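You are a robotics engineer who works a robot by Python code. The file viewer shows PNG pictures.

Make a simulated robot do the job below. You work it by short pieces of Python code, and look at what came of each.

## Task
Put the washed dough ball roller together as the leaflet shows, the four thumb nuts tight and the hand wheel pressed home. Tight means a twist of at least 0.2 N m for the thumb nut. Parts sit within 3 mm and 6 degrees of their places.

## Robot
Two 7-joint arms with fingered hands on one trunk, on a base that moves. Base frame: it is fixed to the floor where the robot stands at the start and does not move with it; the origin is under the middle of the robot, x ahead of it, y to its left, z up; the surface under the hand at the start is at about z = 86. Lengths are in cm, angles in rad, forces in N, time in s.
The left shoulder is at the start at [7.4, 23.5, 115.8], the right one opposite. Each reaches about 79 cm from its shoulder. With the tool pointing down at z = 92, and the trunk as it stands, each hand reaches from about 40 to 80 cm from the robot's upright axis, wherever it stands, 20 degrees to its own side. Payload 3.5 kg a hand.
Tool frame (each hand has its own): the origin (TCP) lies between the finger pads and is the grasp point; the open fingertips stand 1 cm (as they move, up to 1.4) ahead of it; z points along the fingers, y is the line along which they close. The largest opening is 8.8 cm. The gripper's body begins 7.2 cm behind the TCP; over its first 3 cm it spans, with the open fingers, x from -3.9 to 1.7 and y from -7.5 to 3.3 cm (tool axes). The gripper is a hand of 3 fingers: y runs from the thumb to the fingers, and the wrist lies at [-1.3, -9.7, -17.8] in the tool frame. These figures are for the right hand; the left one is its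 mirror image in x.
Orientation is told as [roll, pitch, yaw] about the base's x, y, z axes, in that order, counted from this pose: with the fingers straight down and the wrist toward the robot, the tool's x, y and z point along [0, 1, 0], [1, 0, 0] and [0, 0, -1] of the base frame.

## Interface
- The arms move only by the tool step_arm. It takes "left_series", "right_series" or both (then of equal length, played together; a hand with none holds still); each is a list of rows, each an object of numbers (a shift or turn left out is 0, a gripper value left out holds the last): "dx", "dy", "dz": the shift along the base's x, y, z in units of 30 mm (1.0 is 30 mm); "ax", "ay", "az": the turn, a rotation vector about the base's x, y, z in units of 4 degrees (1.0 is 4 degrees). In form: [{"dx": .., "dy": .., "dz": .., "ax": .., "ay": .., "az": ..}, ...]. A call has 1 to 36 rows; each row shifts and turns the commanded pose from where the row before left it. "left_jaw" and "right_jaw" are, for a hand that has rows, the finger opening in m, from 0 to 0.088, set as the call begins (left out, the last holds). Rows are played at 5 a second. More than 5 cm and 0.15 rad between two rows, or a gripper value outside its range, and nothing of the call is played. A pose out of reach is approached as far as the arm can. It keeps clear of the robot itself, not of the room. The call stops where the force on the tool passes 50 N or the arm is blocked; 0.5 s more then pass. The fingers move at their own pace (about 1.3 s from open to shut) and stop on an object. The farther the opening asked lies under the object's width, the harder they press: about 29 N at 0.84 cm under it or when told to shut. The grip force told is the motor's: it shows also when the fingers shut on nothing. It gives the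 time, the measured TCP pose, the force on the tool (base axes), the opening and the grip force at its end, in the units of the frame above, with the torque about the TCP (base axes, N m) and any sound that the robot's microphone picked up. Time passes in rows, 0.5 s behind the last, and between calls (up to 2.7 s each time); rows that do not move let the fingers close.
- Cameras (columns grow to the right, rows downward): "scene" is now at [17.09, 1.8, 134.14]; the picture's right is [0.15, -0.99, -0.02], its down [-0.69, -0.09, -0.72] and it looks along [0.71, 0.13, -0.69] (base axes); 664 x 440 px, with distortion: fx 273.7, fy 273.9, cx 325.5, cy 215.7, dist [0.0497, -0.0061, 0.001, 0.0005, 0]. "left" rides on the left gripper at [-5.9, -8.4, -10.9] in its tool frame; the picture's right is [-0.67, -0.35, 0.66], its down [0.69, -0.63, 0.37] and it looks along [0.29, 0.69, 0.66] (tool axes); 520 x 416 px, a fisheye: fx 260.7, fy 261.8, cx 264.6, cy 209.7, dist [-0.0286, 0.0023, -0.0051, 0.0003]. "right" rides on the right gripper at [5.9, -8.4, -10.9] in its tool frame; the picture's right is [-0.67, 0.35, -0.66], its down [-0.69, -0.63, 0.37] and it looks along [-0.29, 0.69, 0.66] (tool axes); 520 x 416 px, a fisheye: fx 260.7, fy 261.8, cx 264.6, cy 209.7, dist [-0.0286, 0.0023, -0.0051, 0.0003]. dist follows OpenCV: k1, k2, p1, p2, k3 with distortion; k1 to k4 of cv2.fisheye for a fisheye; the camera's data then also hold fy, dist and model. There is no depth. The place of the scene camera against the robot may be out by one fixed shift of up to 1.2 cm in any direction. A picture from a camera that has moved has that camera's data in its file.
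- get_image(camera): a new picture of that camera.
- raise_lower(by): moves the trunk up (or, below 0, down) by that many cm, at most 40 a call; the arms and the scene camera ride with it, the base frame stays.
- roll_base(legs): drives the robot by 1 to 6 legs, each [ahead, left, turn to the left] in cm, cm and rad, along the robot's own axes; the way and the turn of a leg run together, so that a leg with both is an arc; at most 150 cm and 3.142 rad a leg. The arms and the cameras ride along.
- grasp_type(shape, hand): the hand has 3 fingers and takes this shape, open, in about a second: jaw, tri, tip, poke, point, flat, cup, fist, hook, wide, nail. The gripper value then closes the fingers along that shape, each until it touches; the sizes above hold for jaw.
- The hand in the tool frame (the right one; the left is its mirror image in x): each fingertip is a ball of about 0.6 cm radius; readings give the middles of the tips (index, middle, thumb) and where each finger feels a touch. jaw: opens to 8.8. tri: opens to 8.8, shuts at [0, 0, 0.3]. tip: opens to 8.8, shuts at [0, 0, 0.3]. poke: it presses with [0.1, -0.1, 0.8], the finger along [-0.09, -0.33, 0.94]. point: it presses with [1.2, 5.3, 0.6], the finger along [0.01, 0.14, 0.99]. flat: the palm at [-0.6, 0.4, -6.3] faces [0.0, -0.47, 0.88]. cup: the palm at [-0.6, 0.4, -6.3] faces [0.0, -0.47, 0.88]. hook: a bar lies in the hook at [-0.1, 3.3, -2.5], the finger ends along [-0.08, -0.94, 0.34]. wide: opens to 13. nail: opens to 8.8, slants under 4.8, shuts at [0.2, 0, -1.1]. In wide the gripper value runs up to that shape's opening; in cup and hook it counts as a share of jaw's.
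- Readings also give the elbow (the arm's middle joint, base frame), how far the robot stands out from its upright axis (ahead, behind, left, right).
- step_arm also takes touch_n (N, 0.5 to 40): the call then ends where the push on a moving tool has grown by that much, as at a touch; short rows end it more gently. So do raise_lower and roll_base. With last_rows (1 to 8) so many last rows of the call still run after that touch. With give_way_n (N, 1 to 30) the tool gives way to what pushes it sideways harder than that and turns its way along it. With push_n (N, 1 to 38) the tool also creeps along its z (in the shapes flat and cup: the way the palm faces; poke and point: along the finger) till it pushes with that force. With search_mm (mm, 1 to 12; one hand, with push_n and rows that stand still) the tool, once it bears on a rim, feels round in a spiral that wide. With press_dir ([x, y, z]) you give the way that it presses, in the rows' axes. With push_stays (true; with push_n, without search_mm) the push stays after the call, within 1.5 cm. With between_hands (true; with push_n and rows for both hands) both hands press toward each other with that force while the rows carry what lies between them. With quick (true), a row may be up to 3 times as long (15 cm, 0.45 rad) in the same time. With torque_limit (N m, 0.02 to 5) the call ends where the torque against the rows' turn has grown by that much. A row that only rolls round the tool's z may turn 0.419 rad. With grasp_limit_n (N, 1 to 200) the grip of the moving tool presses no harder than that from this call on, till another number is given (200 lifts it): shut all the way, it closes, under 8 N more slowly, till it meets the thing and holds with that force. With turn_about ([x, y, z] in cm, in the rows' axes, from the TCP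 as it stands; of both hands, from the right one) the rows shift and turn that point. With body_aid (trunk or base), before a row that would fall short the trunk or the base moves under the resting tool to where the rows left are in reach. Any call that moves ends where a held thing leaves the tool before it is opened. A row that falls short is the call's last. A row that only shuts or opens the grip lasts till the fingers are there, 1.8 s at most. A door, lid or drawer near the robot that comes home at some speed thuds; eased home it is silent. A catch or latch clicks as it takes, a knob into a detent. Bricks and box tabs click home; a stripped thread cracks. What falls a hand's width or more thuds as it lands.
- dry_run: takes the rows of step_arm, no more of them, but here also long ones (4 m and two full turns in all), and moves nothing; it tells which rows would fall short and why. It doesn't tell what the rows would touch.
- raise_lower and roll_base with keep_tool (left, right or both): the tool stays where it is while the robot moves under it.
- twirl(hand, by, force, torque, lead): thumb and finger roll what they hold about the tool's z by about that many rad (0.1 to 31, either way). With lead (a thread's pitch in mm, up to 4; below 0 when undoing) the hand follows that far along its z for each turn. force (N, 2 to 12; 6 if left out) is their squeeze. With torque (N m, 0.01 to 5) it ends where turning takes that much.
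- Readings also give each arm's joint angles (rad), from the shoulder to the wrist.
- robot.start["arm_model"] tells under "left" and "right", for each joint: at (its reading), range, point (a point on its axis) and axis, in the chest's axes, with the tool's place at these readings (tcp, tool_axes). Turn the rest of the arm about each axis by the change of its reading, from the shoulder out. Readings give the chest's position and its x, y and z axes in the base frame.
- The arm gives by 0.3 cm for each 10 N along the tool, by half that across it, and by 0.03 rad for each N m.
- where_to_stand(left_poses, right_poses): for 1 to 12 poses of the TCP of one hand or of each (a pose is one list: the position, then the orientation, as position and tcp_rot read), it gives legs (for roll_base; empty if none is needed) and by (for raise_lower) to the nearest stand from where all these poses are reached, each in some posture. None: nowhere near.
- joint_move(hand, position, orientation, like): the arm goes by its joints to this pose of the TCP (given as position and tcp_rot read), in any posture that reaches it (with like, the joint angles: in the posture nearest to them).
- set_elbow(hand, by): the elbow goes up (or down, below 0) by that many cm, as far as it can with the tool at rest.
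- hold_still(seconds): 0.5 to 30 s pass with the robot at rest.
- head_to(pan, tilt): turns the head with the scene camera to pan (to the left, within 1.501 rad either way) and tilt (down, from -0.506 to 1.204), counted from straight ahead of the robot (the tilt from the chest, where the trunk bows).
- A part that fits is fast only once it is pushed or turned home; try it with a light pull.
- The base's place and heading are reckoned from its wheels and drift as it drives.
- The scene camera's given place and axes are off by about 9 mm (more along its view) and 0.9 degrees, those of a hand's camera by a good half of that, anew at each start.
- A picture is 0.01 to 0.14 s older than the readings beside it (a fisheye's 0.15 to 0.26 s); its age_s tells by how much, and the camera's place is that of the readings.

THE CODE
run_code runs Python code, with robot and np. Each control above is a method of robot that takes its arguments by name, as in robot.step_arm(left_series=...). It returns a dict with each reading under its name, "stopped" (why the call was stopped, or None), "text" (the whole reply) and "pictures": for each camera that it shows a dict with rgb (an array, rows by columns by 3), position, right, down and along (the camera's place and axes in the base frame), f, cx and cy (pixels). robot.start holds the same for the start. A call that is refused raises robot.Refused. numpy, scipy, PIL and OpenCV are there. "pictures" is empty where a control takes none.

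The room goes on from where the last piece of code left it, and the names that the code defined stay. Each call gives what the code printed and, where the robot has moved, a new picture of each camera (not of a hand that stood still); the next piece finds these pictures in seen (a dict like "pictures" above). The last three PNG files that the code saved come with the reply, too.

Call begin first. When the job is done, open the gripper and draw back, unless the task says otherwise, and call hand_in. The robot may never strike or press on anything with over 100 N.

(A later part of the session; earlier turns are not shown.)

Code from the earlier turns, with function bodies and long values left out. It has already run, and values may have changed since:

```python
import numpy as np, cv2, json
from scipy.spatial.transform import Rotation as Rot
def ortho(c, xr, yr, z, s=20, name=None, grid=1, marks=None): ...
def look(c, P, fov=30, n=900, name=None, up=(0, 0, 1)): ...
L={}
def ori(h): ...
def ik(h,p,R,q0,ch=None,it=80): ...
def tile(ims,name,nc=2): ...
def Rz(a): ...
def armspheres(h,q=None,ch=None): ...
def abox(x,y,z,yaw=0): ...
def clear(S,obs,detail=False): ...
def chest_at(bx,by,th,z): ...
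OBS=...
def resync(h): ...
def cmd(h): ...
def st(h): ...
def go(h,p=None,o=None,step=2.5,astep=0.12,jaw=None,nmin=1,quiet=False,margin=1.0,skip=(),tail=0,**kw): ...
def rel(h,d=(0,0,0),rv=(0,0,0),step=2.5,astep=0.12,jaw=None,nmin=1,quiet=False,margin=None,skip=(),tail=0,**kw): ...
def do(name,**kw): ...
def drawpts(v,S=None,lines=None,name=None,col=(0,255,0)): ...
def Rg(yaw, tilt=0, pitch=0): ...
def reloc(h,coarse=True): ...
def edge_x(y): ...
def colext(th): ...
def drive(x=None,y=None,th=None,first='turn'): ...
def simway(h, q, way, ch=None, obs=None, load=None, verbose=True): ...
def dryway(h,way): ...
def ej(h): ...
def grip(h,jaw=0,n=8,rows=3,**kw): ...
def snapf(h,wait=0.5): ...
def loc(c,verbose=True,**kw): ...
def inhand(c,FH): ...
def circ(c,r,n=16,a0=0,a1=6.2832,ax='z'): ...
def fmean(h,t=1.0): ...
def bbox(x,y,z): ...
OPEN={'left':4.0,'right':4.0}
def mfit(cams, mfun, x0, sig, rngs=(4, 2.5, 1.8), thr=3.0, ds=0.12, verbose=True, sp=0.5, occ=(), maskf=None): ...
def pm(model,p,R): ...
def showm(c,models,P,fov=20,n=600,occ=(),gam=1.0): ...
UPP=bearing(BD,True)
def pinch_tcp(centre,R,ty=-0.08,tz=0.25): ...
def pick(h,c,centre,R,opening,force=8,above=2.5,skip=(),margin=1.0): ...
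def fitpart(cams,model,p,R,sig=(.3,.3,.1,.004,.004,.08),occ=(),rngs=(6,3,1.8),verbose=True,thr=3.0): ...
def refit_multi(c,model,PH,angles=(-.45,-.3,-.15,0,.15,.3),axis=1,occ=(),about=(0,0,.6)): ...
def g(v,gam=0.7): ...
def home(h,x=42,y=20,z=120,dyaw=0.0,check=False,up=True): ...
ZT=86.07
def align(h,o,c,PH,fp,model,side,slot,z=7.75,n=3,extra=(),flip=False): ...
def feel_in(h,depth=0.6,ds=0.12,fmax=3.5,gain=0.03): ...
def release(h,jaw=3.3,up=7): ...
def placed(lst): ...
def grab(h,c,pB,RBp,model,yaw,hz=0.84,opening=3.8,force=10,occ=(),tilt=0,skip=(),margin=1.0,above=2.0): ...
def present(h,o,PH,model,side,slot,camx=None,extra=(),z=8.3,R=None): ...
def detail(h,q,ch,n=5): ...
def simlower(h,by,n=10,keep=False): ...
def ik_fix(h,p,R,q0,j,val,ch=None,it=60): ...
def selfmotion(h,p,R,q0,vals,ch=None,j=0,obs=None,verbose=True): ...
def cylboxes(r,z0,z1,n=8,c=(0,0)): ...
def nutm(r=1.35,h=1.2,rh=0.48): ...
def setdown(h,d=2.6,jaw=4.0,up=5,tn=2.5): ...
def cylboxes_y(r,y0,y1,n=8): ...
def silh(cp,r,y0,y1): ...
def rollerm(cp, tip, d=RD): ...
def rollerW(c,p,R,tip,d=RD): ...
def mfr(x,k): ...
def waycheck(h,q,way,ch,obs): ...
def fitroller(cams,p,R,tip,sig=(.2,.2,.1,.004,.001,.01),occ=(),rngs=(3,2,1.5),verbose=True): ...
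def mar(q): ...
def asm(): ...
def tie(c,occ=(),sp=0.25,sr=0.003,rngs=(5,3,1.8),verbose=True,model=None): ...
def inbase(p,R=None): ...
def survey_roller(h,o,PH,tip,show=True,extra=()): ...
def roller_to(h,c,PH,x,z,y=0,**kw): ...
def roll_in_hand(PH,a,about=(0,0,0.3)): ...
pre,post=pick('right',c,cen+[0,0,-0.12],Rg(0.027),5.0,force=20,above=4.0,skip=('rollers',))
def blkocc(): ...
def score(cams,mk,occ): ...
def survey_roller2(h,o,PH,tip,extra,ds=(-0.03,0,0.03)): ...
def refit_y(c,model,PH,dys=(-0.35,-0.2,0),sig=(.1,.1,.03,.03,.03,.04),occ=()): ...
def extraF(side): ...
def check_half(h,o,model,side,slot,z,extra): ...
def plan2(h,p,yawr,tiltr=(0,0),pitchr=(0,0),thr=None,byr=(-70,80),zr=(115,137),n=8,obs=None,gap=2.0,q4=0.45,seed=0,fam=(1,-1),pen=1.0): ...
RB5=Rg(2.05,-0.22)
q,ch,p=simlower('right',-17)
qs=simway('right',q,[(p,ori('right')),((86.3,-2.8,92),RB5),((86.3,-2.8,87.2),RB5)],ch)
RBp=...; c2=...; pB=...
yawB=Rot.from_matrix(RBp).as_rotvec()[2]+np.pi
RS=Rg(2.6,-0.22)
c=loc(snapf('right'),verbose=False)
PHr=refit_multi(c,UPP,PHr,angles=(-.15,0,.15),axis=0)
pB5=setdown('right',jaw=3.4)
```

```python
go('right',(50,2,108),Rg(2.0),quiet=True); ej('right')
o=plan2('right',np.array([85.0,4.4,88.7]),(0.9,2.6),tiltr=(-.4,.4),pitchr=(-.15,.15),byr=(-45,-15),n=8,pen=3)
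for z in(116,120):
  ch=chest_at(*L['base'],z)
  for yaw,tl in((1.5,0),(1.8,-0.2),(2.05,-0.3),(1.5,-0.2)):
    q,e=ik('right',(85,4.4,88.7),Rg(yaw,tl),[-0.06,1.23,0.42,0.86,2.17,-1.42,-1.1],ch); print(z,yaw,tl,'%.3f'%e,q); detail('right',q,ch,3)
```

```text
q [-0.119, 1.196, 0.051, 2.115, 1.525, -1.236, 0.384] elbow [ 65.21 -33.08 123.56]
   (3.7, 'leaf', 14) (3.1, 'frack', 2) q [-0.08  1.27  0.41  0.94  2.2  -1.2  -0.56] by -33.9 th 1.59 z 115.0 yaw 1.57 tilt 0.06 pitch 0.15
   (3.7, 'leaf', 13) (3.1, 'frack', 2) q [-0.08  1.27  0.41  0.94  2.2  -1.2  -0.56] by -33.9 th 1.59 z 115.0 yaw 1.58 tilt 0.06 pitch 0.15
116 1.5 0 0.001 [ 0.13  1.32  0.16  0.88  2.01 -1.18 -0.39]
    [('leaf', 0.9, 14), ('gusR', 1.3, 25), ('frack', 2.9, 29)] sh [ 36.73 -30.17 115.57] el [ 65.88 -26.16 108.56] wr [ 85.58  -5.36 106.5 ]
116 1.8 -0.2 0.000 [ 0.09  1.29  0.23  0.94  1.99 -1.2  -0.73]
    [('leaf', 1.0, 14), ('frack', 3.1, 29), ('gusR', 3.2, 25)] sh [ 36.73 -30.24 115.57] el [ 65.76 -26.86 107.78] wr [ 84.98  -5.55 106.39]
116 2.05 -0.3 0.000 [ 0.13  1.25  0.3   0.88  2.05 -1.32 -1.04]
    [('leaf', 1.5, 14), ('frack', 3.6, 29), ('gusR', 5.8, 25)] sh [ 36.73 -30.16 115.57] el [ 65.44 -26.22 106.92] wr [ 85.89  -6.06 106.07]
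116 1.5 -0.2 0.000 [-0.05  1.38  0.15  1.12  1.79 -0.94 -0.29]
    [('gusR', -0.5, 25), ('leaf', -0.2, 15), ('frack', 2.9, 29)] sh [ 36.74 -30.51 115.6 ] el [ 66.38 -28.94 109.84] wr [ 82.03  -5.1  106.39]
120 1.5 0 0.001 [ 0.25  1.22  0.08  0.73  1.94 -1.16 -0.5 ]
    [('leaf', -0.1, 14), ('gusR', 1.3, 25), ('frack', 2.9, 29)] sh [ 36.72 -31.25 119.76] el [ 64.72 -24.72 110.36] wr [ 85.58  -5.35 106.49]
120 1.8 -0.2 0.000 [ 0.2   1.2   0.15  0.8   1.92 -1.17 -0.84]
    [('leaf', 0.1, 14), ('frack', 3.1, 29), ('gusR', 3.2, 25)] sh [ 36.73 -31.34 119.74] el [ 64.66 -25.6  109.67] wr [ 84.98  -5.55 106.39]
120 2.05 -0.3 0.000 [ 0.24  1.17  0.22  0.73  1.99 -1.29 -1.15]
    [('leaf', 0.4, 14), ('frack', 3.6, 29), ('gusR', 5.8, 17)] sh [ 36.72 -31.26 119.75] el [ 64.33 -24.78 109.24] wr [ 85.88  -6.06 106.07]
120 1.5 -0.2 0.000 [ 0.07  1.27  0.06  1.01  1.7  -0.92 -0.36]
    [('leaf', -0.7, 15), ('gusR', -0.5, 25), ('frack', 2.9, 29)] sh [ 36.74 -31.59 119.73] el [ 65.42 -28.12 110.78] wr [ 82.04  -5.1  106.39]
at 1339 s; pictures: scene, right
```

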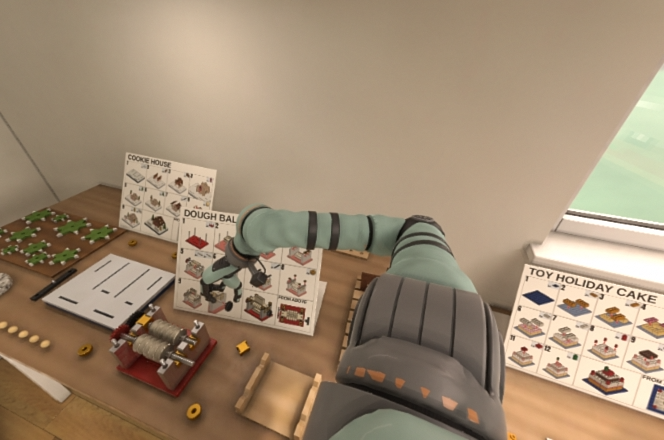

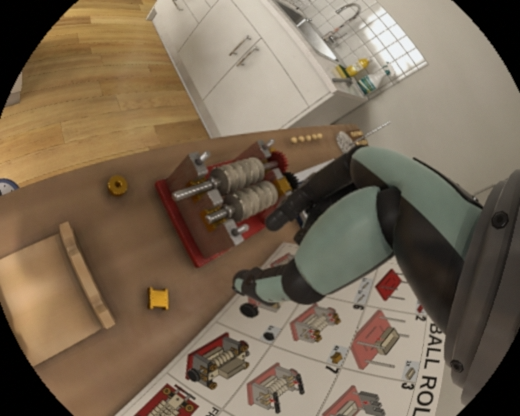

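```python
do('grasp_type',shape='tri',hand='right')
RW=Rg(1.57,0.06,0.2); OPEN['right']=3.8
go('right',(60,3,121),Rg(1.7),jaw=3.8,quiet=True); go('right',(78,-5,120),Rg(1.6,0,0.1),quiet=True); go('right',(85.5,-1,114),RW); ej('right')
q,ch,p=simlower('right',-18.3)
qs=simway('right',q,[(p,ori('right')),((85,4.4,92),RW),((85,4.4,88.6),RW)],ch); detail('right',qs[-1],ch)
```

```text
right p [ 85.55  -1.1  114.04] rpy [0.063, -0.201, 1.56] F [0.0, -0.7, 0.2] T [0.0, 0.0, 0.03] w 3.75 gf 0.0 cl (8.3, 'wall', 19)
   q [-0.028, 1.183, 0.66, 0.983, 1.969, -1.492, -0.386] elbow [ 65.26 -31.89 124.36]
lower (2.3, 'leaf', 25) err 0.001 [-0.12  1.17  0.8   1.07  2.04 -1.49 -0.38]
    [('leaf', 4.6, 25), ('rack2', 6.3, 8), ('rack1', 6.3, 7), ('wall', 8.3, 19), ('gusR', 8.8, 25)] sh [ 37.15 -30.49 115.6 ] el [ 65.74 -31.75 105.78] wr [ 87.81 -14.15 111.13]
   [85.   4.4 92. ] (3.1, 'leaf', 14) err 0.0 q [ 0.11  1.15  0.62  0.93  1.93 -1.4  -0.45]
   [85.   4.4 88.6] (3.0, 'frack', 29) err 0.0 q [ 0.14  1.1   0.6   0.88  1.9  -1.36 -0.54]
    [('frack', 3.0, 29), ('rack2', 3.3, 10), ('leaf', 3.4, 13), ('rack1', 3.7, 7), ('gusR', 3.9, 25)] sh [ 37.15 -29.98 115.54] el [ 64.51 -26.25 103.2 ] wr [ 87.19  -8.64 104.01]
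at 1346 s; pictures: scene, right
```

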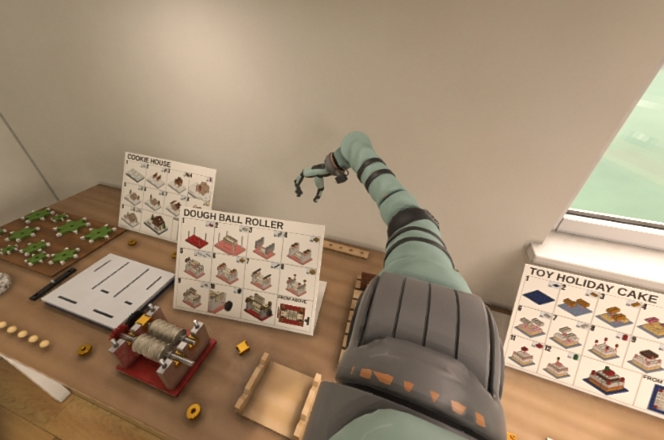

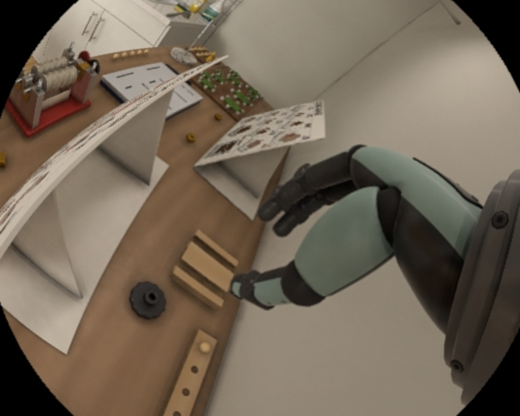

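```python
go('right',(87,-1,114),RW,quiet=True); do('set_elbow',hand='right',by=2); ej('right')
c0=snapf('right')
q,ch,p=simlower('right',-18.3)
do('raise_lower',by=-18.3,touch_n=6); resync('right'); st('right'); ej('right'); detail('right',L['right_joint angles'],None)
c1=snapf('right')
go('right',(85.3,4.0,92.5),RW,step=0.8,touch_n=5,margin=2.0); ej('right'); detail('right',L['right_joint angles'],None)
c2=snapf('right')
tile([g(look(k,(85.2,4.4,87.5),f,700),0.6) for k,f in((c0,14),(c1,26),(c2,32))],'a.png')
```

```text
q [-0.01, 1.274, 0.515, 0.846, 2.103, -1.419, -0.496] elbow [ 66.11 -31.39 127.07]
lower (3.5, 'leaf', 25) err 0.001 [-0.13  1.27  0.68  0.94  2.18 -1.41 -0.49]
    [('leaf', 5.8, 25), ('wall', 6.9, 19), ('rack2', 8.2, 8), ('rack1', 8.7, 7), ('gusR', 9.4, 25)] sh [ 36.96 -30.5  115.62] el [ 66.29 -31.19 108.23] wr [ 89.21 -14.11 111.09]
right p [86.97 -1.05 95.71] rpy [0.063, -0.201, 1.56] F [-0.5, 0.0, -0.1] T [0.03, -0.02, 0.0] w 3.75 gf 0.1 cl (6.0, 'leaf', 25)
   q [-0.075, 1.21, 0.785, 0.953, 2.07, -1.518, -0.443] elbow [ 65.88 -30.27 106.86]
    [('leaf', 6.0, 25), ('wall', 6.7, 19), ('rack2', 6.9, 8), ('rack1', 7.2, 7), ('gusR', 9.7, 25)] sh [ 37.17 -30.25 115.58] el [ 66.07 -30.44 106.68] wr [ 89.43 -14.33 111.18]
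right p [85.31  3.86 92.46] rpy [0.061, -0.197, 1.549] F [0.3, 0.4, -0.3] T [0.01, 0.01, 0.0] w 3.75 gf 0.0 cl (3.6, 'leaf', 14)
   q [0.084, 1.168, 0.632, 0.929, 1.953, -1.41, -0.45] elbow [ 64.92 -27.08 105.19]
    [('leaf', 3.6, 14), ('gusR', 4.6, 25), ('rack2', 5.4, 9), ('rack1', 5.6, 7), ('frack', 6.1, 29)] sh [ 37.16 -29.9  115.55] el [ 65.41 -27.19 105.1 ] wr [ 87.68  -9.29 108.1 ]
at 1364 s; pictures: scene, right, left, a.png
```

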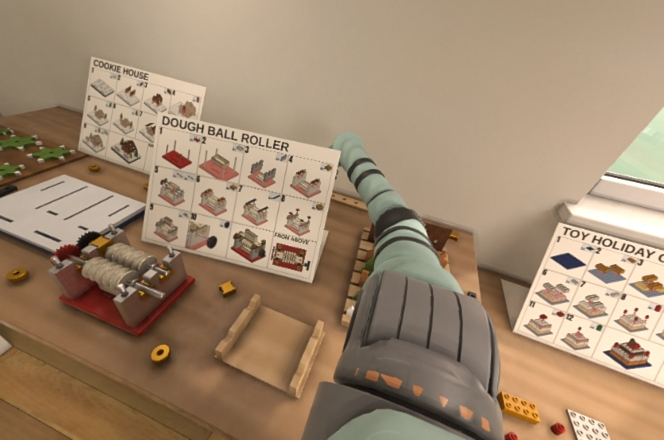

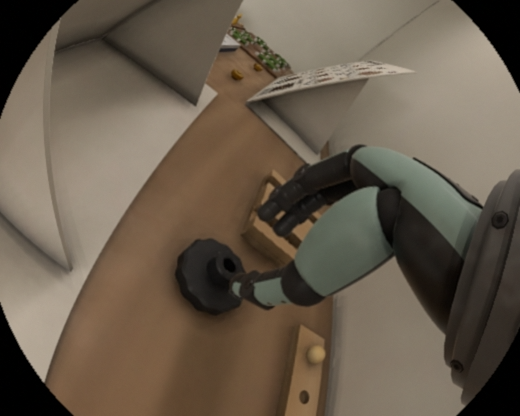

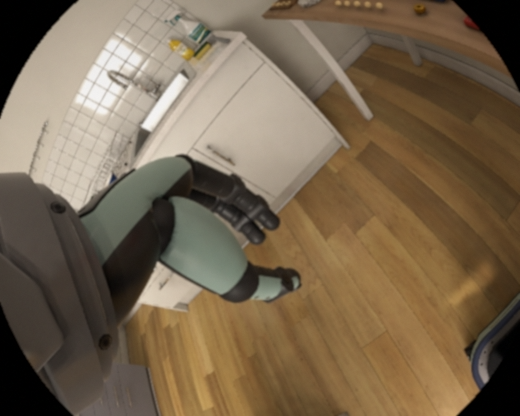

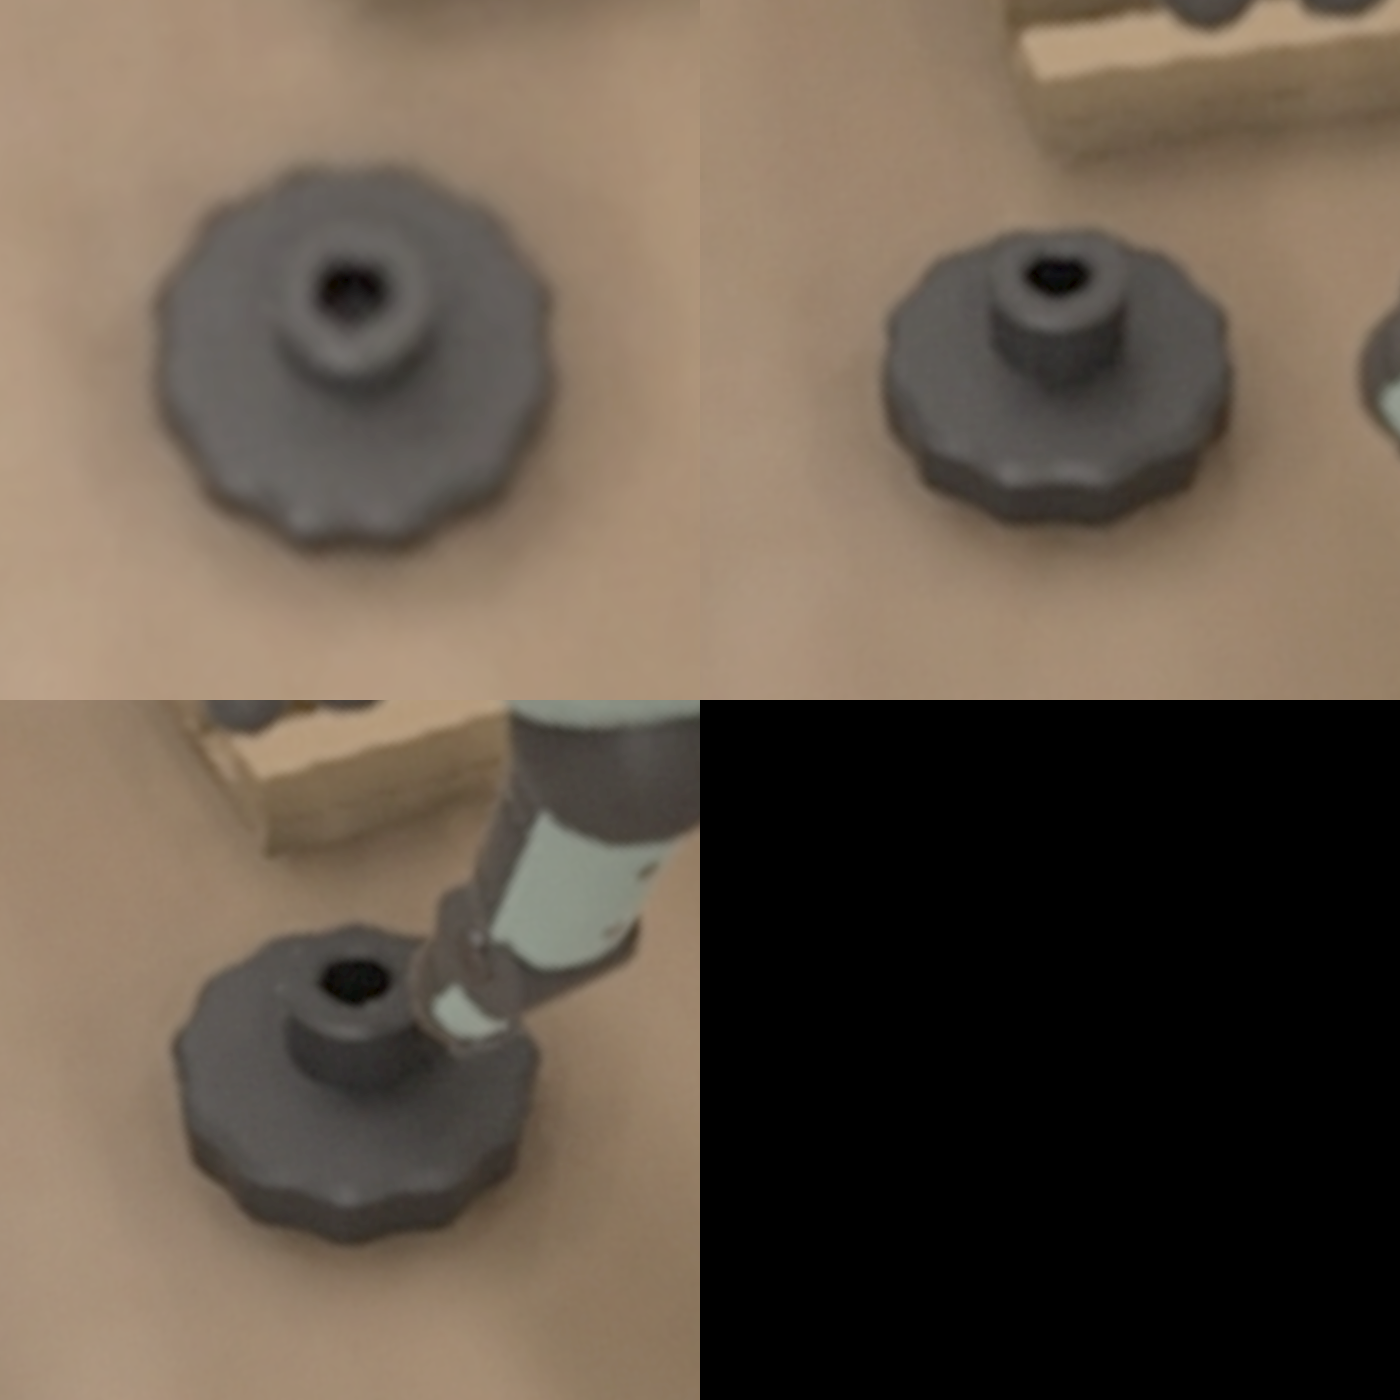

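```python
def wheelm(R=2.8,t=1.2,rh=1.0,H=2.8,rb=0.52):
    return [circ((0,0,0),R,24),circ((0,0,t),R,24),circ((0,0,t),rh,16),circ((0,0,H),rh,16),circ((0,0,H),rb,12)],cylboxes(R-.03,0,t)+cylboxes(rh-.02,t,H)
cams=[c0,c1,c2]
x=mfit(cams,lambda x,k: pm(wheelm(*x[3:]),x[:3],np.eye(3)),[85.25,4.4,ZT,2.8,1.15,1.0,2.8,.52],[.4,.4,.05,.15,.3,.15,.4,.1],rngs=(5,3,2.5,1.8),thr=1.5)
WD=x[3:]; WHL=wheelm(*WD); pW=x[:3]
tile([showm(k,[pm(WHL,pW,np.eye(3))],pW+[0,0,1.3],f,700,gam=.6) for k,f in((c1,26),(c2,32))],'a.png')
```

```text
mfit n 898 of 967 med|r| 0.45 x [85.37, 4.628, 86.12, 2.82, 1.128, 1.068, 2.661, 0.513]
at 1364 s; pictures: a.png
```

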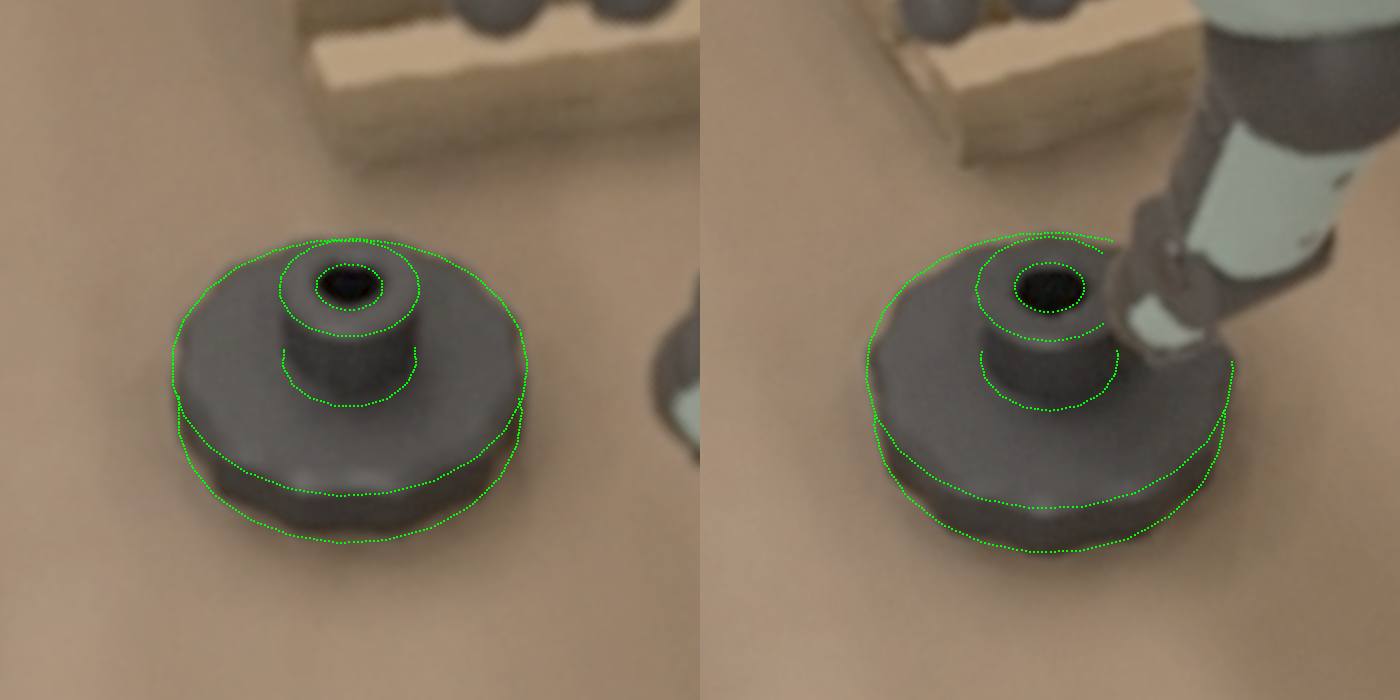

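```python
q=np.array(L['right_joint angles'])
for yaw,tl,pi_ in((1.57,0.06,0.2),(1.5,0.2,0.08),(1.35,0.3,0.05),(1.57,0.12,0.1),(1.3,0.35,0.08),(1.2,0.45,0.05)):
    r=waycheck('right',q,[cmd('right'),((85.37,4.6,91),Rg(yaw,tl,pi_)),((85.37,4.6,88.4),Rg(yaw,tl,pi_))],None,OBS); print(yaw,tl,pi_,r[:4],r[4][-1]); detail('right',r[4][-1],None,4)
```

```text
1.57 0.06 0.2 (np.float64(0.0), 0.8, 1.36, (2.7, 'frack', 29)) [ 0.16  1.11  0.59  0.84  1.91 -1.36 -0.57]
    [('frack', 2.7, 29), ('leaf', 3.2, 13), ('rack2', 3.5, 9), ('rack1', 4.0, 7)] sh [ 37.15 -29.77 115.55] el [ 64.57 -25.65 103.46] wr [ 87.56  -8.43 103.8 ]
1.5 0.2 0.08 (np.float64(0.0), 0.56, 1.46, (1.0, 'leaf', 12)) [ 0.33  1.19  0.45  0.6   1.95 -1.5  -0.46]
    [('leaf', 1.0, 12), ('frack', 2.5, 29), ('gusR', 4.0, 25), ('rack2', 6.0, 9)] sh [ 37.13 -29.43 115.58] el [ 64.94 -22.12 106.23] wr [ 89.19  -6.78 104.77]
1.35 0.3 0.05 (np.float64(0.0), 0.57, 1.43, (1.3, 'leaf', 12)) [ 0.31  1.19  0.45  0.6   1.94 -1.46 -0.29]
    [('leaf', 1.3, 12), ('frack', 2.5, 29), ('gusR', 3.7, 25), ('rack2', 5.8, 9)] sh [ 37.13 -29.46 115.58] el [ 64.99 -22.44 106.14] wr [ 89.22  -7.09 104.53]
1.57 0.12 0.1 (np.float64(0.0), 0.64, 1.47, (1.5, 'leaf', 13)) [ 0.28  1.17  0.48  0.68  1.93 -1.47 -0.52]
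    [('leaf', 1.5, 12), ('frack', 2.5, 29), ('gusR', 4.0, 25), ('rack2', 5.3, 9)] sh [ 37.13 -29.53 115.57] el [ 64.95 -23.07 105.59] wr [ 88.63  -6.82 104.86]
1.3 0.35 0.08 (np.float64(0.0), 0.61, 1.42, (2.2, 'leaf', 12)) [ 0.27  1.17  0.49  0.64  1.96 -1.42 -0.25]
    [('leaf', 2.2, 12), ('frack', 2.6, 29), ('gusR', 3.7, 25), ('rack2', 5.0, 9)] sh [ 37.14 -29.55 115.56] el [ 64.96 -23.35 105.45] wr [ 89.16  -7.95 103.89]
1.2 0.45 0.05 (np.float64(0.0), 0.55, 1.41, (2.3, 'leaf', 12)) [ 0.29  1.18  0.49  0.59  1.99 -1.43 -0.16]
    [('leaf', 2.3, 12), ('frack', 2.7, 29), ('gusR', 4.1, 25), ('rack2', 5.1, 9)] sh [ 37.13 -29.51 115.57] el [ 64.95 -22.94 105.68] wr [ 89.61  -8.39 103.41]
at 1364 s; pictures: none, as the robot has not moved
```

```python
do('grasp_type',shape='tip',hand='right')
RW=Rg(1.3,0.35,0.12)
go('right',(85.3,4.3,92),RW,jaw=3.6,step=0.6,astep=0.06,margin=1.8,touch_n=5); OPEN['right']=3.6
c2=snapf('right'); pW,_=fitpart([c2],WHL,pW,np.eye(3),sig=(.2,.2,.03,.003,.003,.003),rngs=(4,2.5,1.8),thr=1.5); print(pW)
res=pick('right',c2,pW+[0,0,2.18],RW,3.6,force=8,above=1.8,margin=1.8)
pre,post=res
tile([g(look(k,pW+[0,0,2],34,700),.6) for k in(pre,post)],'a.png')
rel('right',(0,-0.5,2.5),step=0.4); print(fmean('right',2))
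```

```text
right p [85.41  4.25 91.97] rpy [0.352, -0.11, 1.256] F [-1.0, -0.4, -0.3] T [-0.01, 0.01, 0.03] w 3.67 gf 0.1 cl (3.3, 'leaf', 13)
mfit n 214 of 220 med|r| 0.50 x [0.01, -0.049, -0.002, -0.0, 0.0, 0.0]
[85.38  4.58 86.12]
  >> stopped in row 8 (right hand): the force on the tool changed by as much as was asked; the commanded pose now lies on the row's line, as far along as the tool got
right p [85.44  4.54 88.82] rpy [0.355, -0.112, 1.259] F [0.1, 0.5, 0.9] T [-0.01, -0.03, -0.03] w 3.72 gf 0.1 cl (2.9, 'leaf', 12)
Traceback (most recent call last):
  File "code209", line 6, in <module>
    pre,post=res
    ^^^^^^^^
TypeError: cannot unpack non-iterable NoneType object
at 1371 s; pictures: scene, right
```

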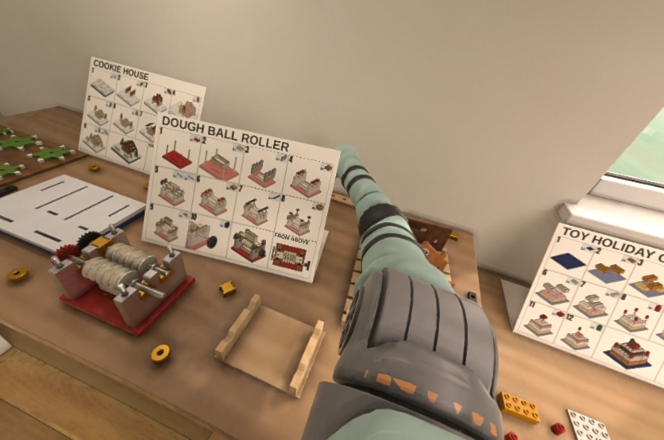

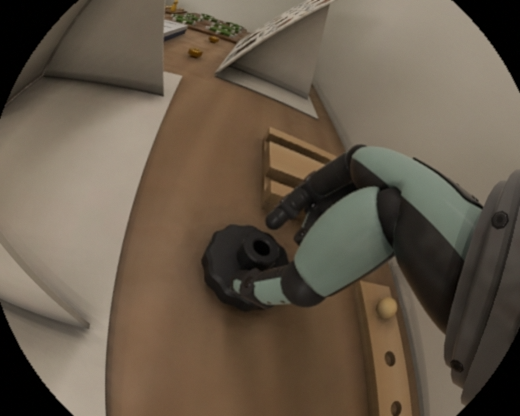

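```python
c=snapf('right'); T=c['tcp']+c['tips']@c['R'].T; print(T, L.get('right_touch'), L['right_mean force'])
pW2,_=fitpart([c],WHL,pW,np.eye(3),sig=(.2,.2,.03,.003,.003,.003),rngs=(4,2.5,1.8),thr=1.5); print(pW2)
showm(c,[pm(WHL,pW2,np.eye(3))],pW+[0,0,2],34,800,gam=.6).save('a.png')
for yaw,tl,pi_ in((1.3,0.3,0.02),(1.2,0.35,0.0),(1.1,0.4,0.0)):
    r=waycheck('right',L['right_joint angles'],[cmd('right'),((85.4,4.55,88.6),Rg(yaw,tl,pi_))],None,OBS); print(yaw,tl,pi_,r[:4])
```

```text
[[86.06  6.86 88.81]
 [87.22  3.36 92.13]
 [84.63  2.47 88.28]] [None, None, [-0.6, -2.68, 0.97]] [0.19, 0.32, 1.29]
mfit n 203 of 222 med|r| 0.48 x [-0.012, -0.09, 0.0, 0.001, -0.0, 0.0]
[85.37  4.49 86.12]
1.3 0.3 0.02 (np.float64(0.0), 0.61, 1.45, (1.3, 'leaf', 12))
1.2 0.35 0.0 (np.float64(0.0), 0.64, 1.41, (1.8, 'leaf', 12))
1.1 0.4 0.0 (np.float64(0.0), 0.69, 1.35, (2.6, 'leaf', 13))
at 1372 s; pictures: scene, a.png
```

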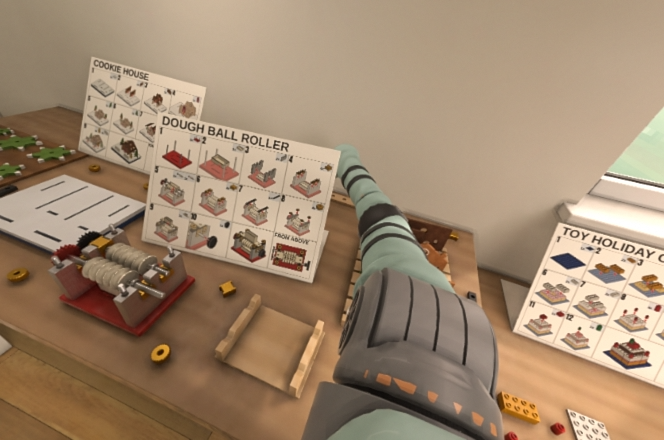

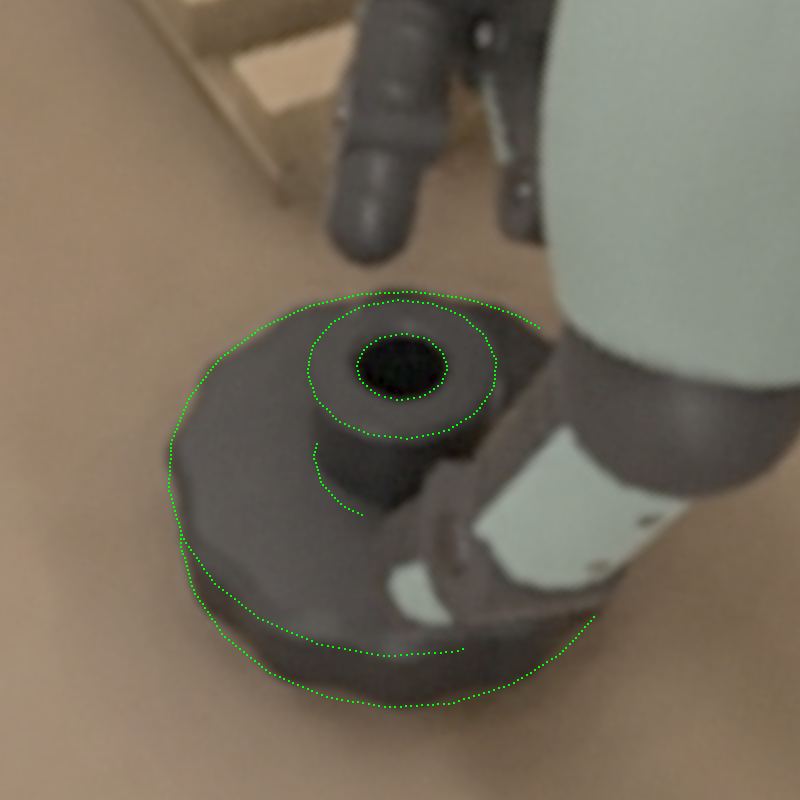

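```python
rel('right',(0,0,0.6),quiet=True)
RW=Rg(1.1,0.4,0.0)
p=pinch_tcp([85.37,4.52,88.36],RW); print(p)
go('right',p+[0,0,0.8],RW,step=0.3,astep=0.04,margin=1.5,touch_n=4)
r=rel('right',(0,0,-0.8),step=0.1,touch_n=2.5)
if r['stopped']: rel('right',(0,0,0.08),quiet=True)
pre=snapf('right'); grip('right',0,8,6); post=snapf('right')
tile([g(look(k,pW+[0,0,2],34,700),.6) for k in(pre,post)],'a.png')
rel('right',(0,-0.5,2.5),step=0.4); print(fmean('right',2))
```

```text
[85.49  4.55 88.59]
right p [85.58  4.69 89.31] rpy [0.395, -0.003, 1.103] F [-1.2, -0.2, -0.6] T [-0.02, -0.01, -0.03] w 3.76 gf 0.1 cl (2.6, 'leaf', 13)
right p [85.45  4.6  88.49] rpy [0.395, -0.003, 1.103] F [1.0, -0.4, 0.9] T [-0.01, 0.0, 0.02] w 3.76 gf 0.1 cl (2.7, 'leaf', 13)
right p [85.42  4.61 88.48] rpy [0.396, -0.003, 1.105] F [-0.14, -0.34, 2.02] T [-0.03, 0.02, -0.01] w 2.18 gf 3.5 cl (2.7, 'leaf', 13)
   tips [[0.0, 1.82, 0.26], [-0.72, -0.3, -4.4], [0.03, -1.16, 0.2]] ['right_touch: [[-0.05, 1.38, 0.19], -, [0.03, -0.87, 0.38]]']
right p [85.47  4.26 91.01] rpy [0.397, -0.004, 1.102] F [-0.5, -0.1, -0.1] T [0.02, -0.01, 0.01] w 2.21 gf 3.5 cl (3.0, 'leaf', 13)
[ 0.04  0.08 -0.63]
at 1383 s; pictures: scene, right, a.png
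```

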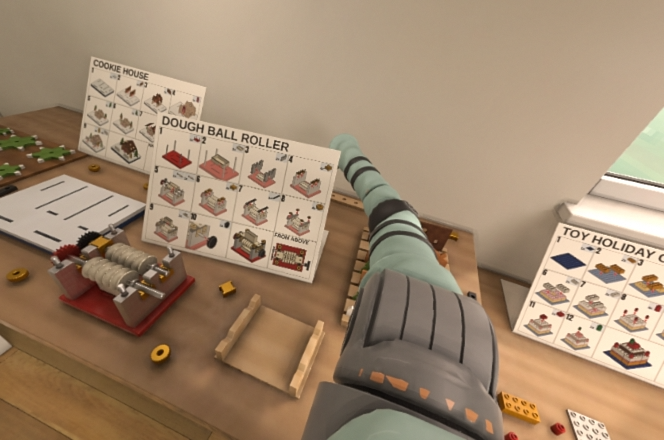

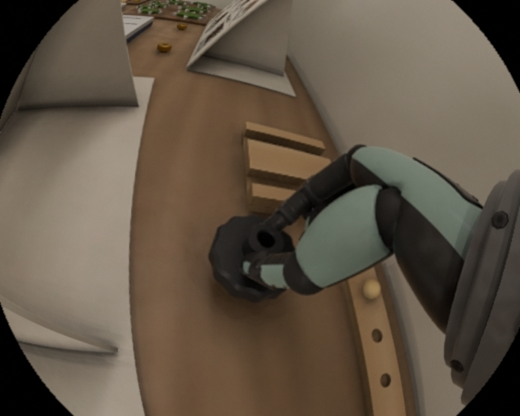

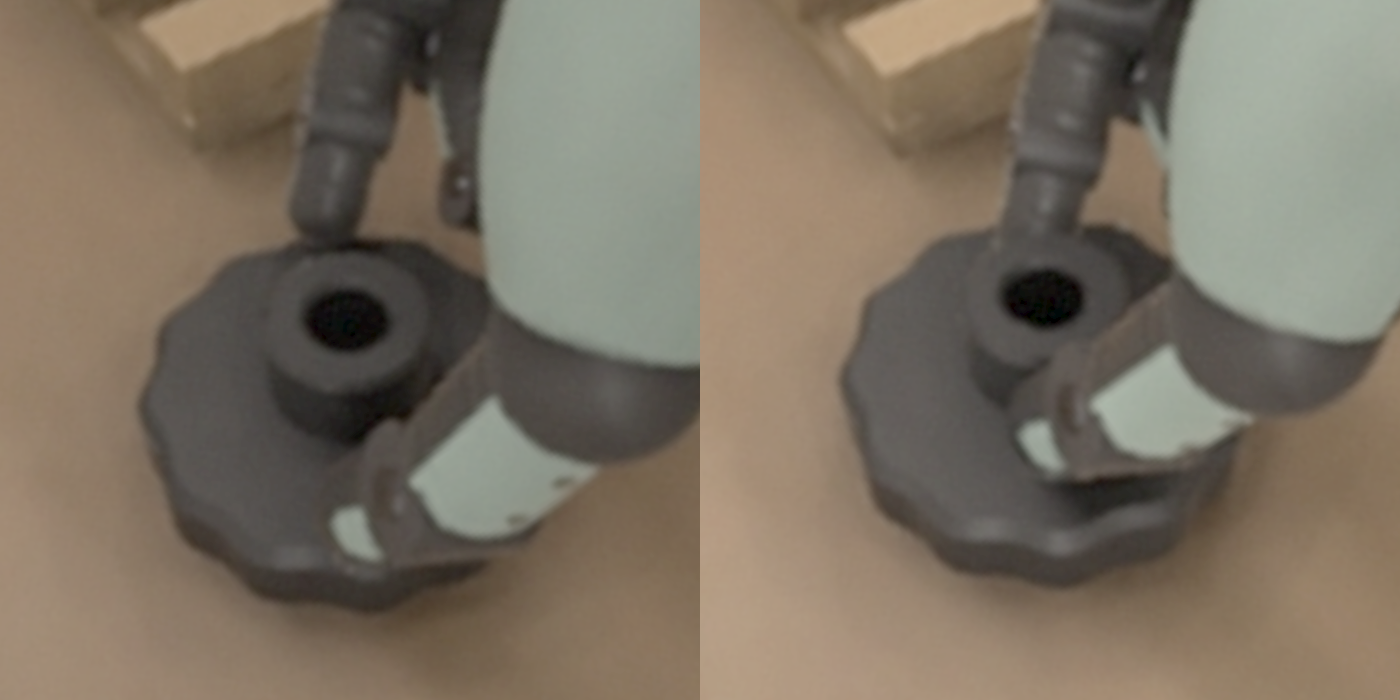

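```python
go('right',(86.5,-1,96),Rg(1.1,0.4),step=0.8,touch_n=6,margin=1.8); ej('right')
simlower('right',18)
do('raise_lower',by=18); resync('right'); st('right'); ej('right')
RS=Rg(1.3,0.4)
dryway('right',[((84,-3,120),Rg(1.1,.4)),((58,3,120),RS),((43.5,1,106),RS),((43.5,1,88.5),RS)])
```

```text
right p [86.52 -1.04 96.07] rpy [0.402, 0.004, 1.103] F [0.9, 0.4, -0.3] T [-0.02, 0.01, 0.02] w 2.21 gf 3.5 cl (4.3, 'leaf', 25)
   q [-0.093, 1.279, 0.693, 0.915, 2.065, -1.501, 0.147] elbow [ 66.19 -30.13 108.61]
lower (3.6, 'leaf', 25) err 0.000 [ 0.06  1.28  0.5   0.81  1.98 -1.5   0.14]
    [('wall', 6.7, 19), ('leaf', 10.3, 30), ('gusR', 11.8, 30), ('rack2', 25.4, 30), ('strip', 26.9, 29)] sh [ 37.2  -33.68 134.03] el [ 66.35 -30.07 126.81] wr [ 89.44 -13.3  129.98]
right p [ 86.45  -1.05 113.89] rpy [0.397, 0.003, 1.101] F [-0.1, -0.4, -1.0] T [0.01, 0.01, -0.01] w 2.21 gf 3.6 cl (6.8, 'wall', 19)
   q [0.079, 1.244, 0.564, 0.813, 1.913, -1.532, 0.141] elbow [ 65.72 -29.86 126.35]
14 ['every row is in reach']
   [ 84  -3 120] (7.5, 'wall', 19) err 0.0 q [-0.16  1.3   0.72  1.09  2.01 -1.6   0.37]
   [ 58   3 120] (6.9, 'leaf', 29) err 0.0 q [-0.26  1.28  0.51  1.99  1.8  -1.38  1.02]
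   [ 43.5   1.  106. ] (11.4, 'FR', 29) err 0.0 q [-0.19  0.95 -0.01  2.31  1.08 -1.32  1.36]
   [43.5  1.  88.5] (1.7, 'rollers', 28) err 0.0 q [-0.23  0.67 -0.23  1.86  0.71 -0.82  0.96]
at 1389 s; pictures: scene, right, left
```

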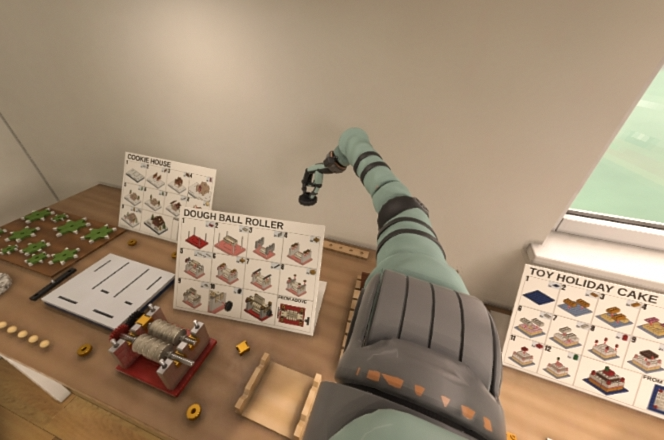

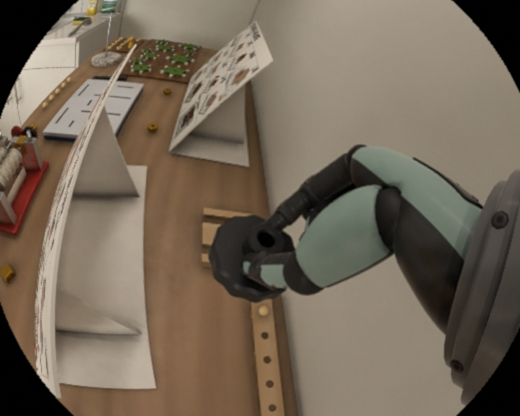

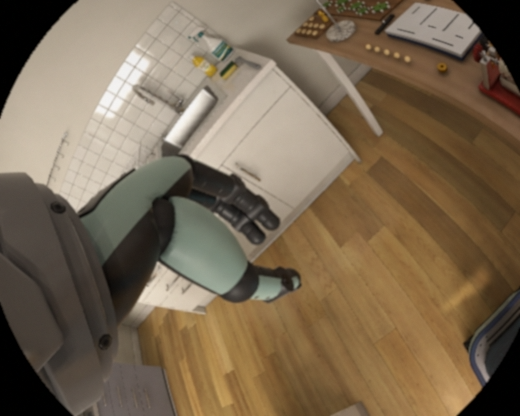

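```python
OBS['shaft']=bbox((-2.6,-1.5),(-11.1,-8),(5.4,6.6))
for p_,R_ in [((84,-3,120),Rg(1.1,.4)),((58,3,120),RS),((43.5,1,106),RS)]: go('right',p_,R_,step=1.8,quiet=True)
go('right',(43.5,1,90.3),RS,step=1.2,margin=1.0); ej('right')
pWs=setdown('right',jaw=3.8); print(pWs)
```

```text
right p [43.67  1.1  90.38] rpy [0.397, 0.0, 1.299] F [-0.6, 0.1, -0.7] T [-0.01, -0.04, -0.02] w 1.96 gf 3.7 cl (2.7, 'rollers', 30)
   q [-0.237, 0.689, -0.199, 1.908, 0.738, -0.871, 0.979] elbow [ 55.51 -38.06 110.83]
  >> stopped in row 18 (right hand): the force on the tool changed by as much as was asked; the commanded pose now lies on the row's line, as far along as the tool got
right p [43.6   1.04 88.62] rpy [0.397, 0.0, 1.299] F [-0.6, 0.2, 0.4] T [0.01, 0.01, 0.0] w 1.86 gf 3.4 cl (1.9, 'rollers', 28)
right p [43.76  1.04 93.59] rpy [0.397, 0.0, 1.297] F [0.0, 0.6, 1.1] T [0.04, -0.02, 0.03] w 3.76 gf 0.0 cl (3.6, 'shaft', 29)
[43.55  0.99 88.57]
at 1409 s; pictures: scene, right
```

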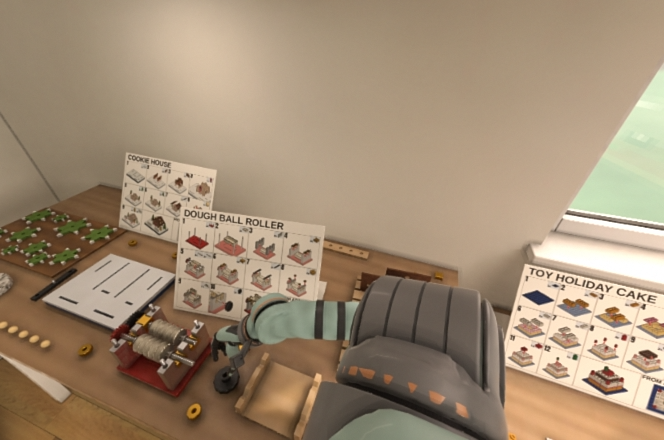

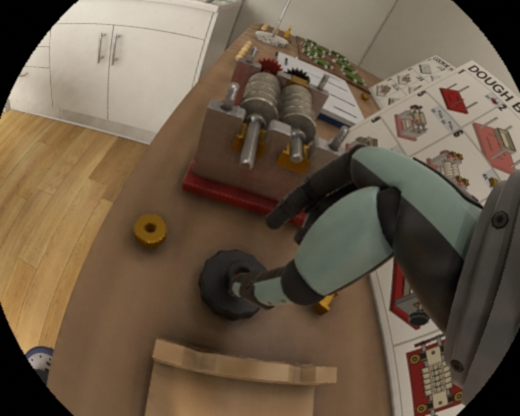

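```python
OBS['wheel']=abox((40.6,46.4),(-1.7,4.1),(86,88.8))
go('right',(44,1,108),Rg(1.5),quiet=True); go('right',(45,4,116),Rg(1.5)); ej('right')
drive(edge_x(-57)-colext(1.594)-2.2,-57,1.594); reloc('scene'); print(edge_x(L['base'][1])-L['base'][0]-colext(L['base'][2]))
q8=[0.0,1.1,0.5,0.8,1.6,-1.2,-0.95]; q7=[-0.41,1.44,-0.16,0.75,2.6,-0.84,-0.32]
for z in(116,120):
    ch=chest_at(*L['base'],z)
    for nm,p,R,q in(('B8',(95.9,-43.5,87.3),Rg(1.6,-0.4),q8),('B8',(95.9,-43.5,87.3),Rg(1.6,-0.5),q8),('B7',(92.3,-36.2,87.3),Rg(0.79,0.25,-0.05),q7),('B7',(92.3,-36.2,87.3),Rg(0.79,0.15,-0.05),q7)):
        q,e=ik('right',p,R,q,ch); print(z,nm,'%.3f'%e,q); detail('right',q,ch,4)
```

```text
right p [ 44.98   4.26 115.83] rpy [0.008, 0.002, 1.5] F [0.2, -0.3, 0.4] T [-0.02, 0.01, 0.01] w 3.78 gf 0.0 cl (16.3, 'leaf', 7)
   q [0.255, 1.173, -0.089, 2.316, 1.471, -1.841, 1.428] elbow [ 63.9  -25.63 124.05]
base [ 14.26 -56.19   1.59] gap 1.6 None
reloc scene n 140 rms 0.11 [0.02 0.14 0.  ] [-0.23  0.09  0.07]
W [-0.8508, 1.7956, -0.0185] base [ 14.28 -56.03   1.59]
1.54901636561031
116 B8 0.000 [-0.59  0.96  1.02  1.06  1.93 -1.2  -1.08]
    [('leaf3', 2.5, 19), ('sill', 4.2, 19), ('rack3', 4.4, 23), ('wall', 4.6, 29)] sh [ 38.23 -51.77 116.04] el [ 63.68 -63.78 104.96] wr [ 90.43 -53.35 104.18]
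116 B8 0.000 [-0.62  0.9   1.02  1.17  1.85 -1.08 -1.12]
    [('leaf3', 3.1, 19), ('rack3', 3.8, 23), ('wall', 4.7, 29), ('sill', 5.0, 19)] sh [ 38.22 -51.82 116.09] el [ 62.61 -65.24 104.27] wr [ 88.78 -53.4  103.52]
116 B7 0.000 [-0.95  1.48  0.33  1.04  2.83 -0.66 -0.39]
    [('rack0', 2.1, 30), ('rack3', 2.3, 24), ('rack2', 3.0, 25), ('wall', 3.2, 23)] sh [ 38.09 -52.22 116.58] el [ 67.64 -58.6  117.69] wr [ 90.2  -46.49 104.67]
116 B7 0.000 [-1.08  1.55  0.34  1.13  2.81 -0.52 -0.4 ]
    [('rack3', 1.9, 21), ('rack0', 2.1, 30), ('rack2', 2.5, 25), ('wall', 3.7, 23)] sh [ 38.03 -52.34 116.81] el [ 67.65 -57.6  119.95] wr [ 88.95 -45.25 105.16]
120 B8 0.000 [-0.51  0.94  0.94  0.98  1.87 -1.15 -1.16]
    [('leaf3', 2.5, 19), ('sill', 4.2, 19), ('rack3', 4.4, 23), ('wall', 4.6, 29)] sh [ 38.28 -52.98 120.06] el [ 63.57 -63.15 106.95] wr [ 90.43 -53.35 104.18]
120 B8 0.000 [-0.54  0.88  0.94  1.09  1.79 -1.03 -1.2 ]
    [('leaf3', 3.1, 19), ('rack3', 3.8, 23), ('wall', 4.7, 29), ('sill', 5.0, 19)] sh [ 38.27 -53.04 120.1 ] el [ 62.47 -64.64 106.14] wr [ 88.78 -53.4  103.52]
120 B7 0.000 [-0.71  1.44  0.09  0.96  2.77 -0.64 -0.4 ]
    [('rack0', 2.1, 30), ('rack3', 2.3, 24), ('rack2', 3.0, 25), ('wall', 3.2, 23)] sh [ 38.22 -53.29 120.3 ] el [ 67.94 -58.55 118.23] wr [ 90.2  -46.49 104.67]
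120 B7 0.000 [-0.78  1.51  0.07  1.06  2.69 -0.5  -0.36]
    [('rack3', 1.9, 21), ('rack0', 2.1, 30), ('rack2', 2.5, 25), ('wall', 3.7, 23)] sh [ 38.19 -53.39 120.41] el [ 68.09 -58.   120.23] wr [ 88.95 -45.25 105.16]
at 1414 s; pictures: scene, right, left
```

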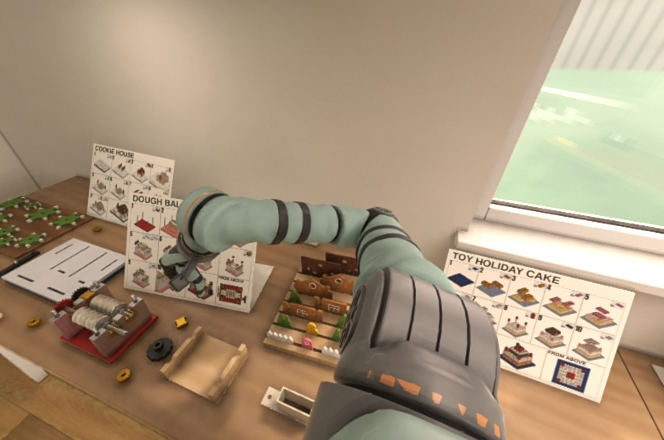

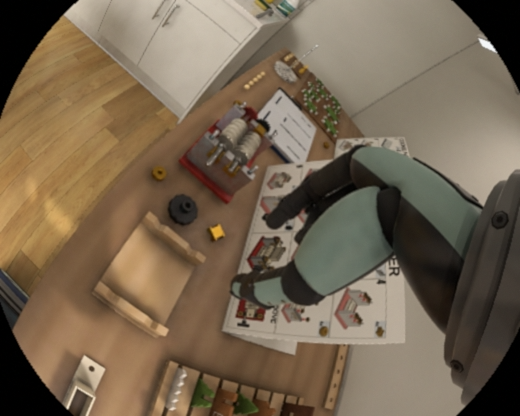

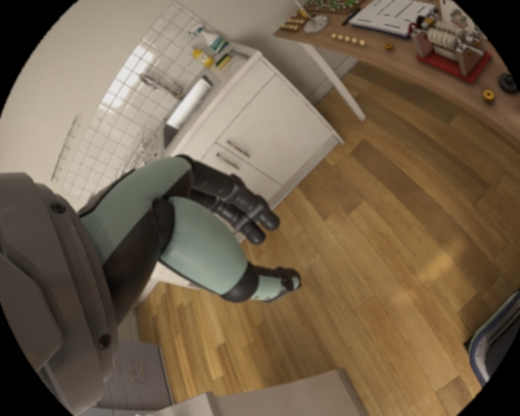

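```python
def boxlines(b):
    c,R,h=b; V=lambda i,j,k:c+R@(h*[i,j,k]); out=[]
    for i in(-1,1):
        for j in(-1,1): out+=[np.linspace(V(-1,i,j),V(1,i,j),8),np.linspace(V(i,-1,j),V(i,1,j),8),np.linspace(V(i,j,-1),V(i,j,1),8)]
    return out
way=[((70,-25,116),Rg(1.5,-0.2)),((88,-38,110),Rg(1.5,-0.4)),((93,-42,106),Rg(1.6,-0.42))]
dryway('right',way)
go('right',*way[0],quiet=True); go('right',*way[1],jaw=3.6); ej('right'); OPEN['right']=3.6
c1=snapf('right'); cs=snapf('scene',0)
v=look(cs,(85,-55,95),70,900); drawpts(v,lines=[l for k in('leaf3','sill','rack2','rack3') for l in boxlines(OBS[k])],name='a.png')
ortho(c1,(80,104),(-62,-28),ZT+1.3,s=32,name='b.png',grid=2);
```

```text
11 ['every row is in reach']
   [ 70 -25 116] (12.2, 'leaf', 29) err 0.0 q [-0.39  1.04  0.74  2.04  1.54 -1.67  0.5 ]
   [ 88 -38 110] (12.1, 'wall', 29) err 0.0 q [-0.48  0.81  1.06  1.6   1.47 -1.47 -0.41]
   [ 93 -42 106] (7.5, 'wall', 29) err 0.0 q [-0.43  0.83  1.13  1.27  1.58 -1.42 -0.86]
right p [ 88.14 -37.74 109.8 ] rpy [-0.392, 0.001, 1.501] F [0.2, -0.1, -0.3] T [0.0, -0.01, -0.01] w 3.51 gf 0.0 cl (11.9, 'wall', 29)
   q [-0.476, 0.808, 1.049, 1.593, 1.473, -1.463, -0.414] elbow [ 61.12 -65.23 118.1 ]
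at 1421 s; pictures: scene, right, a.png, b.png
```

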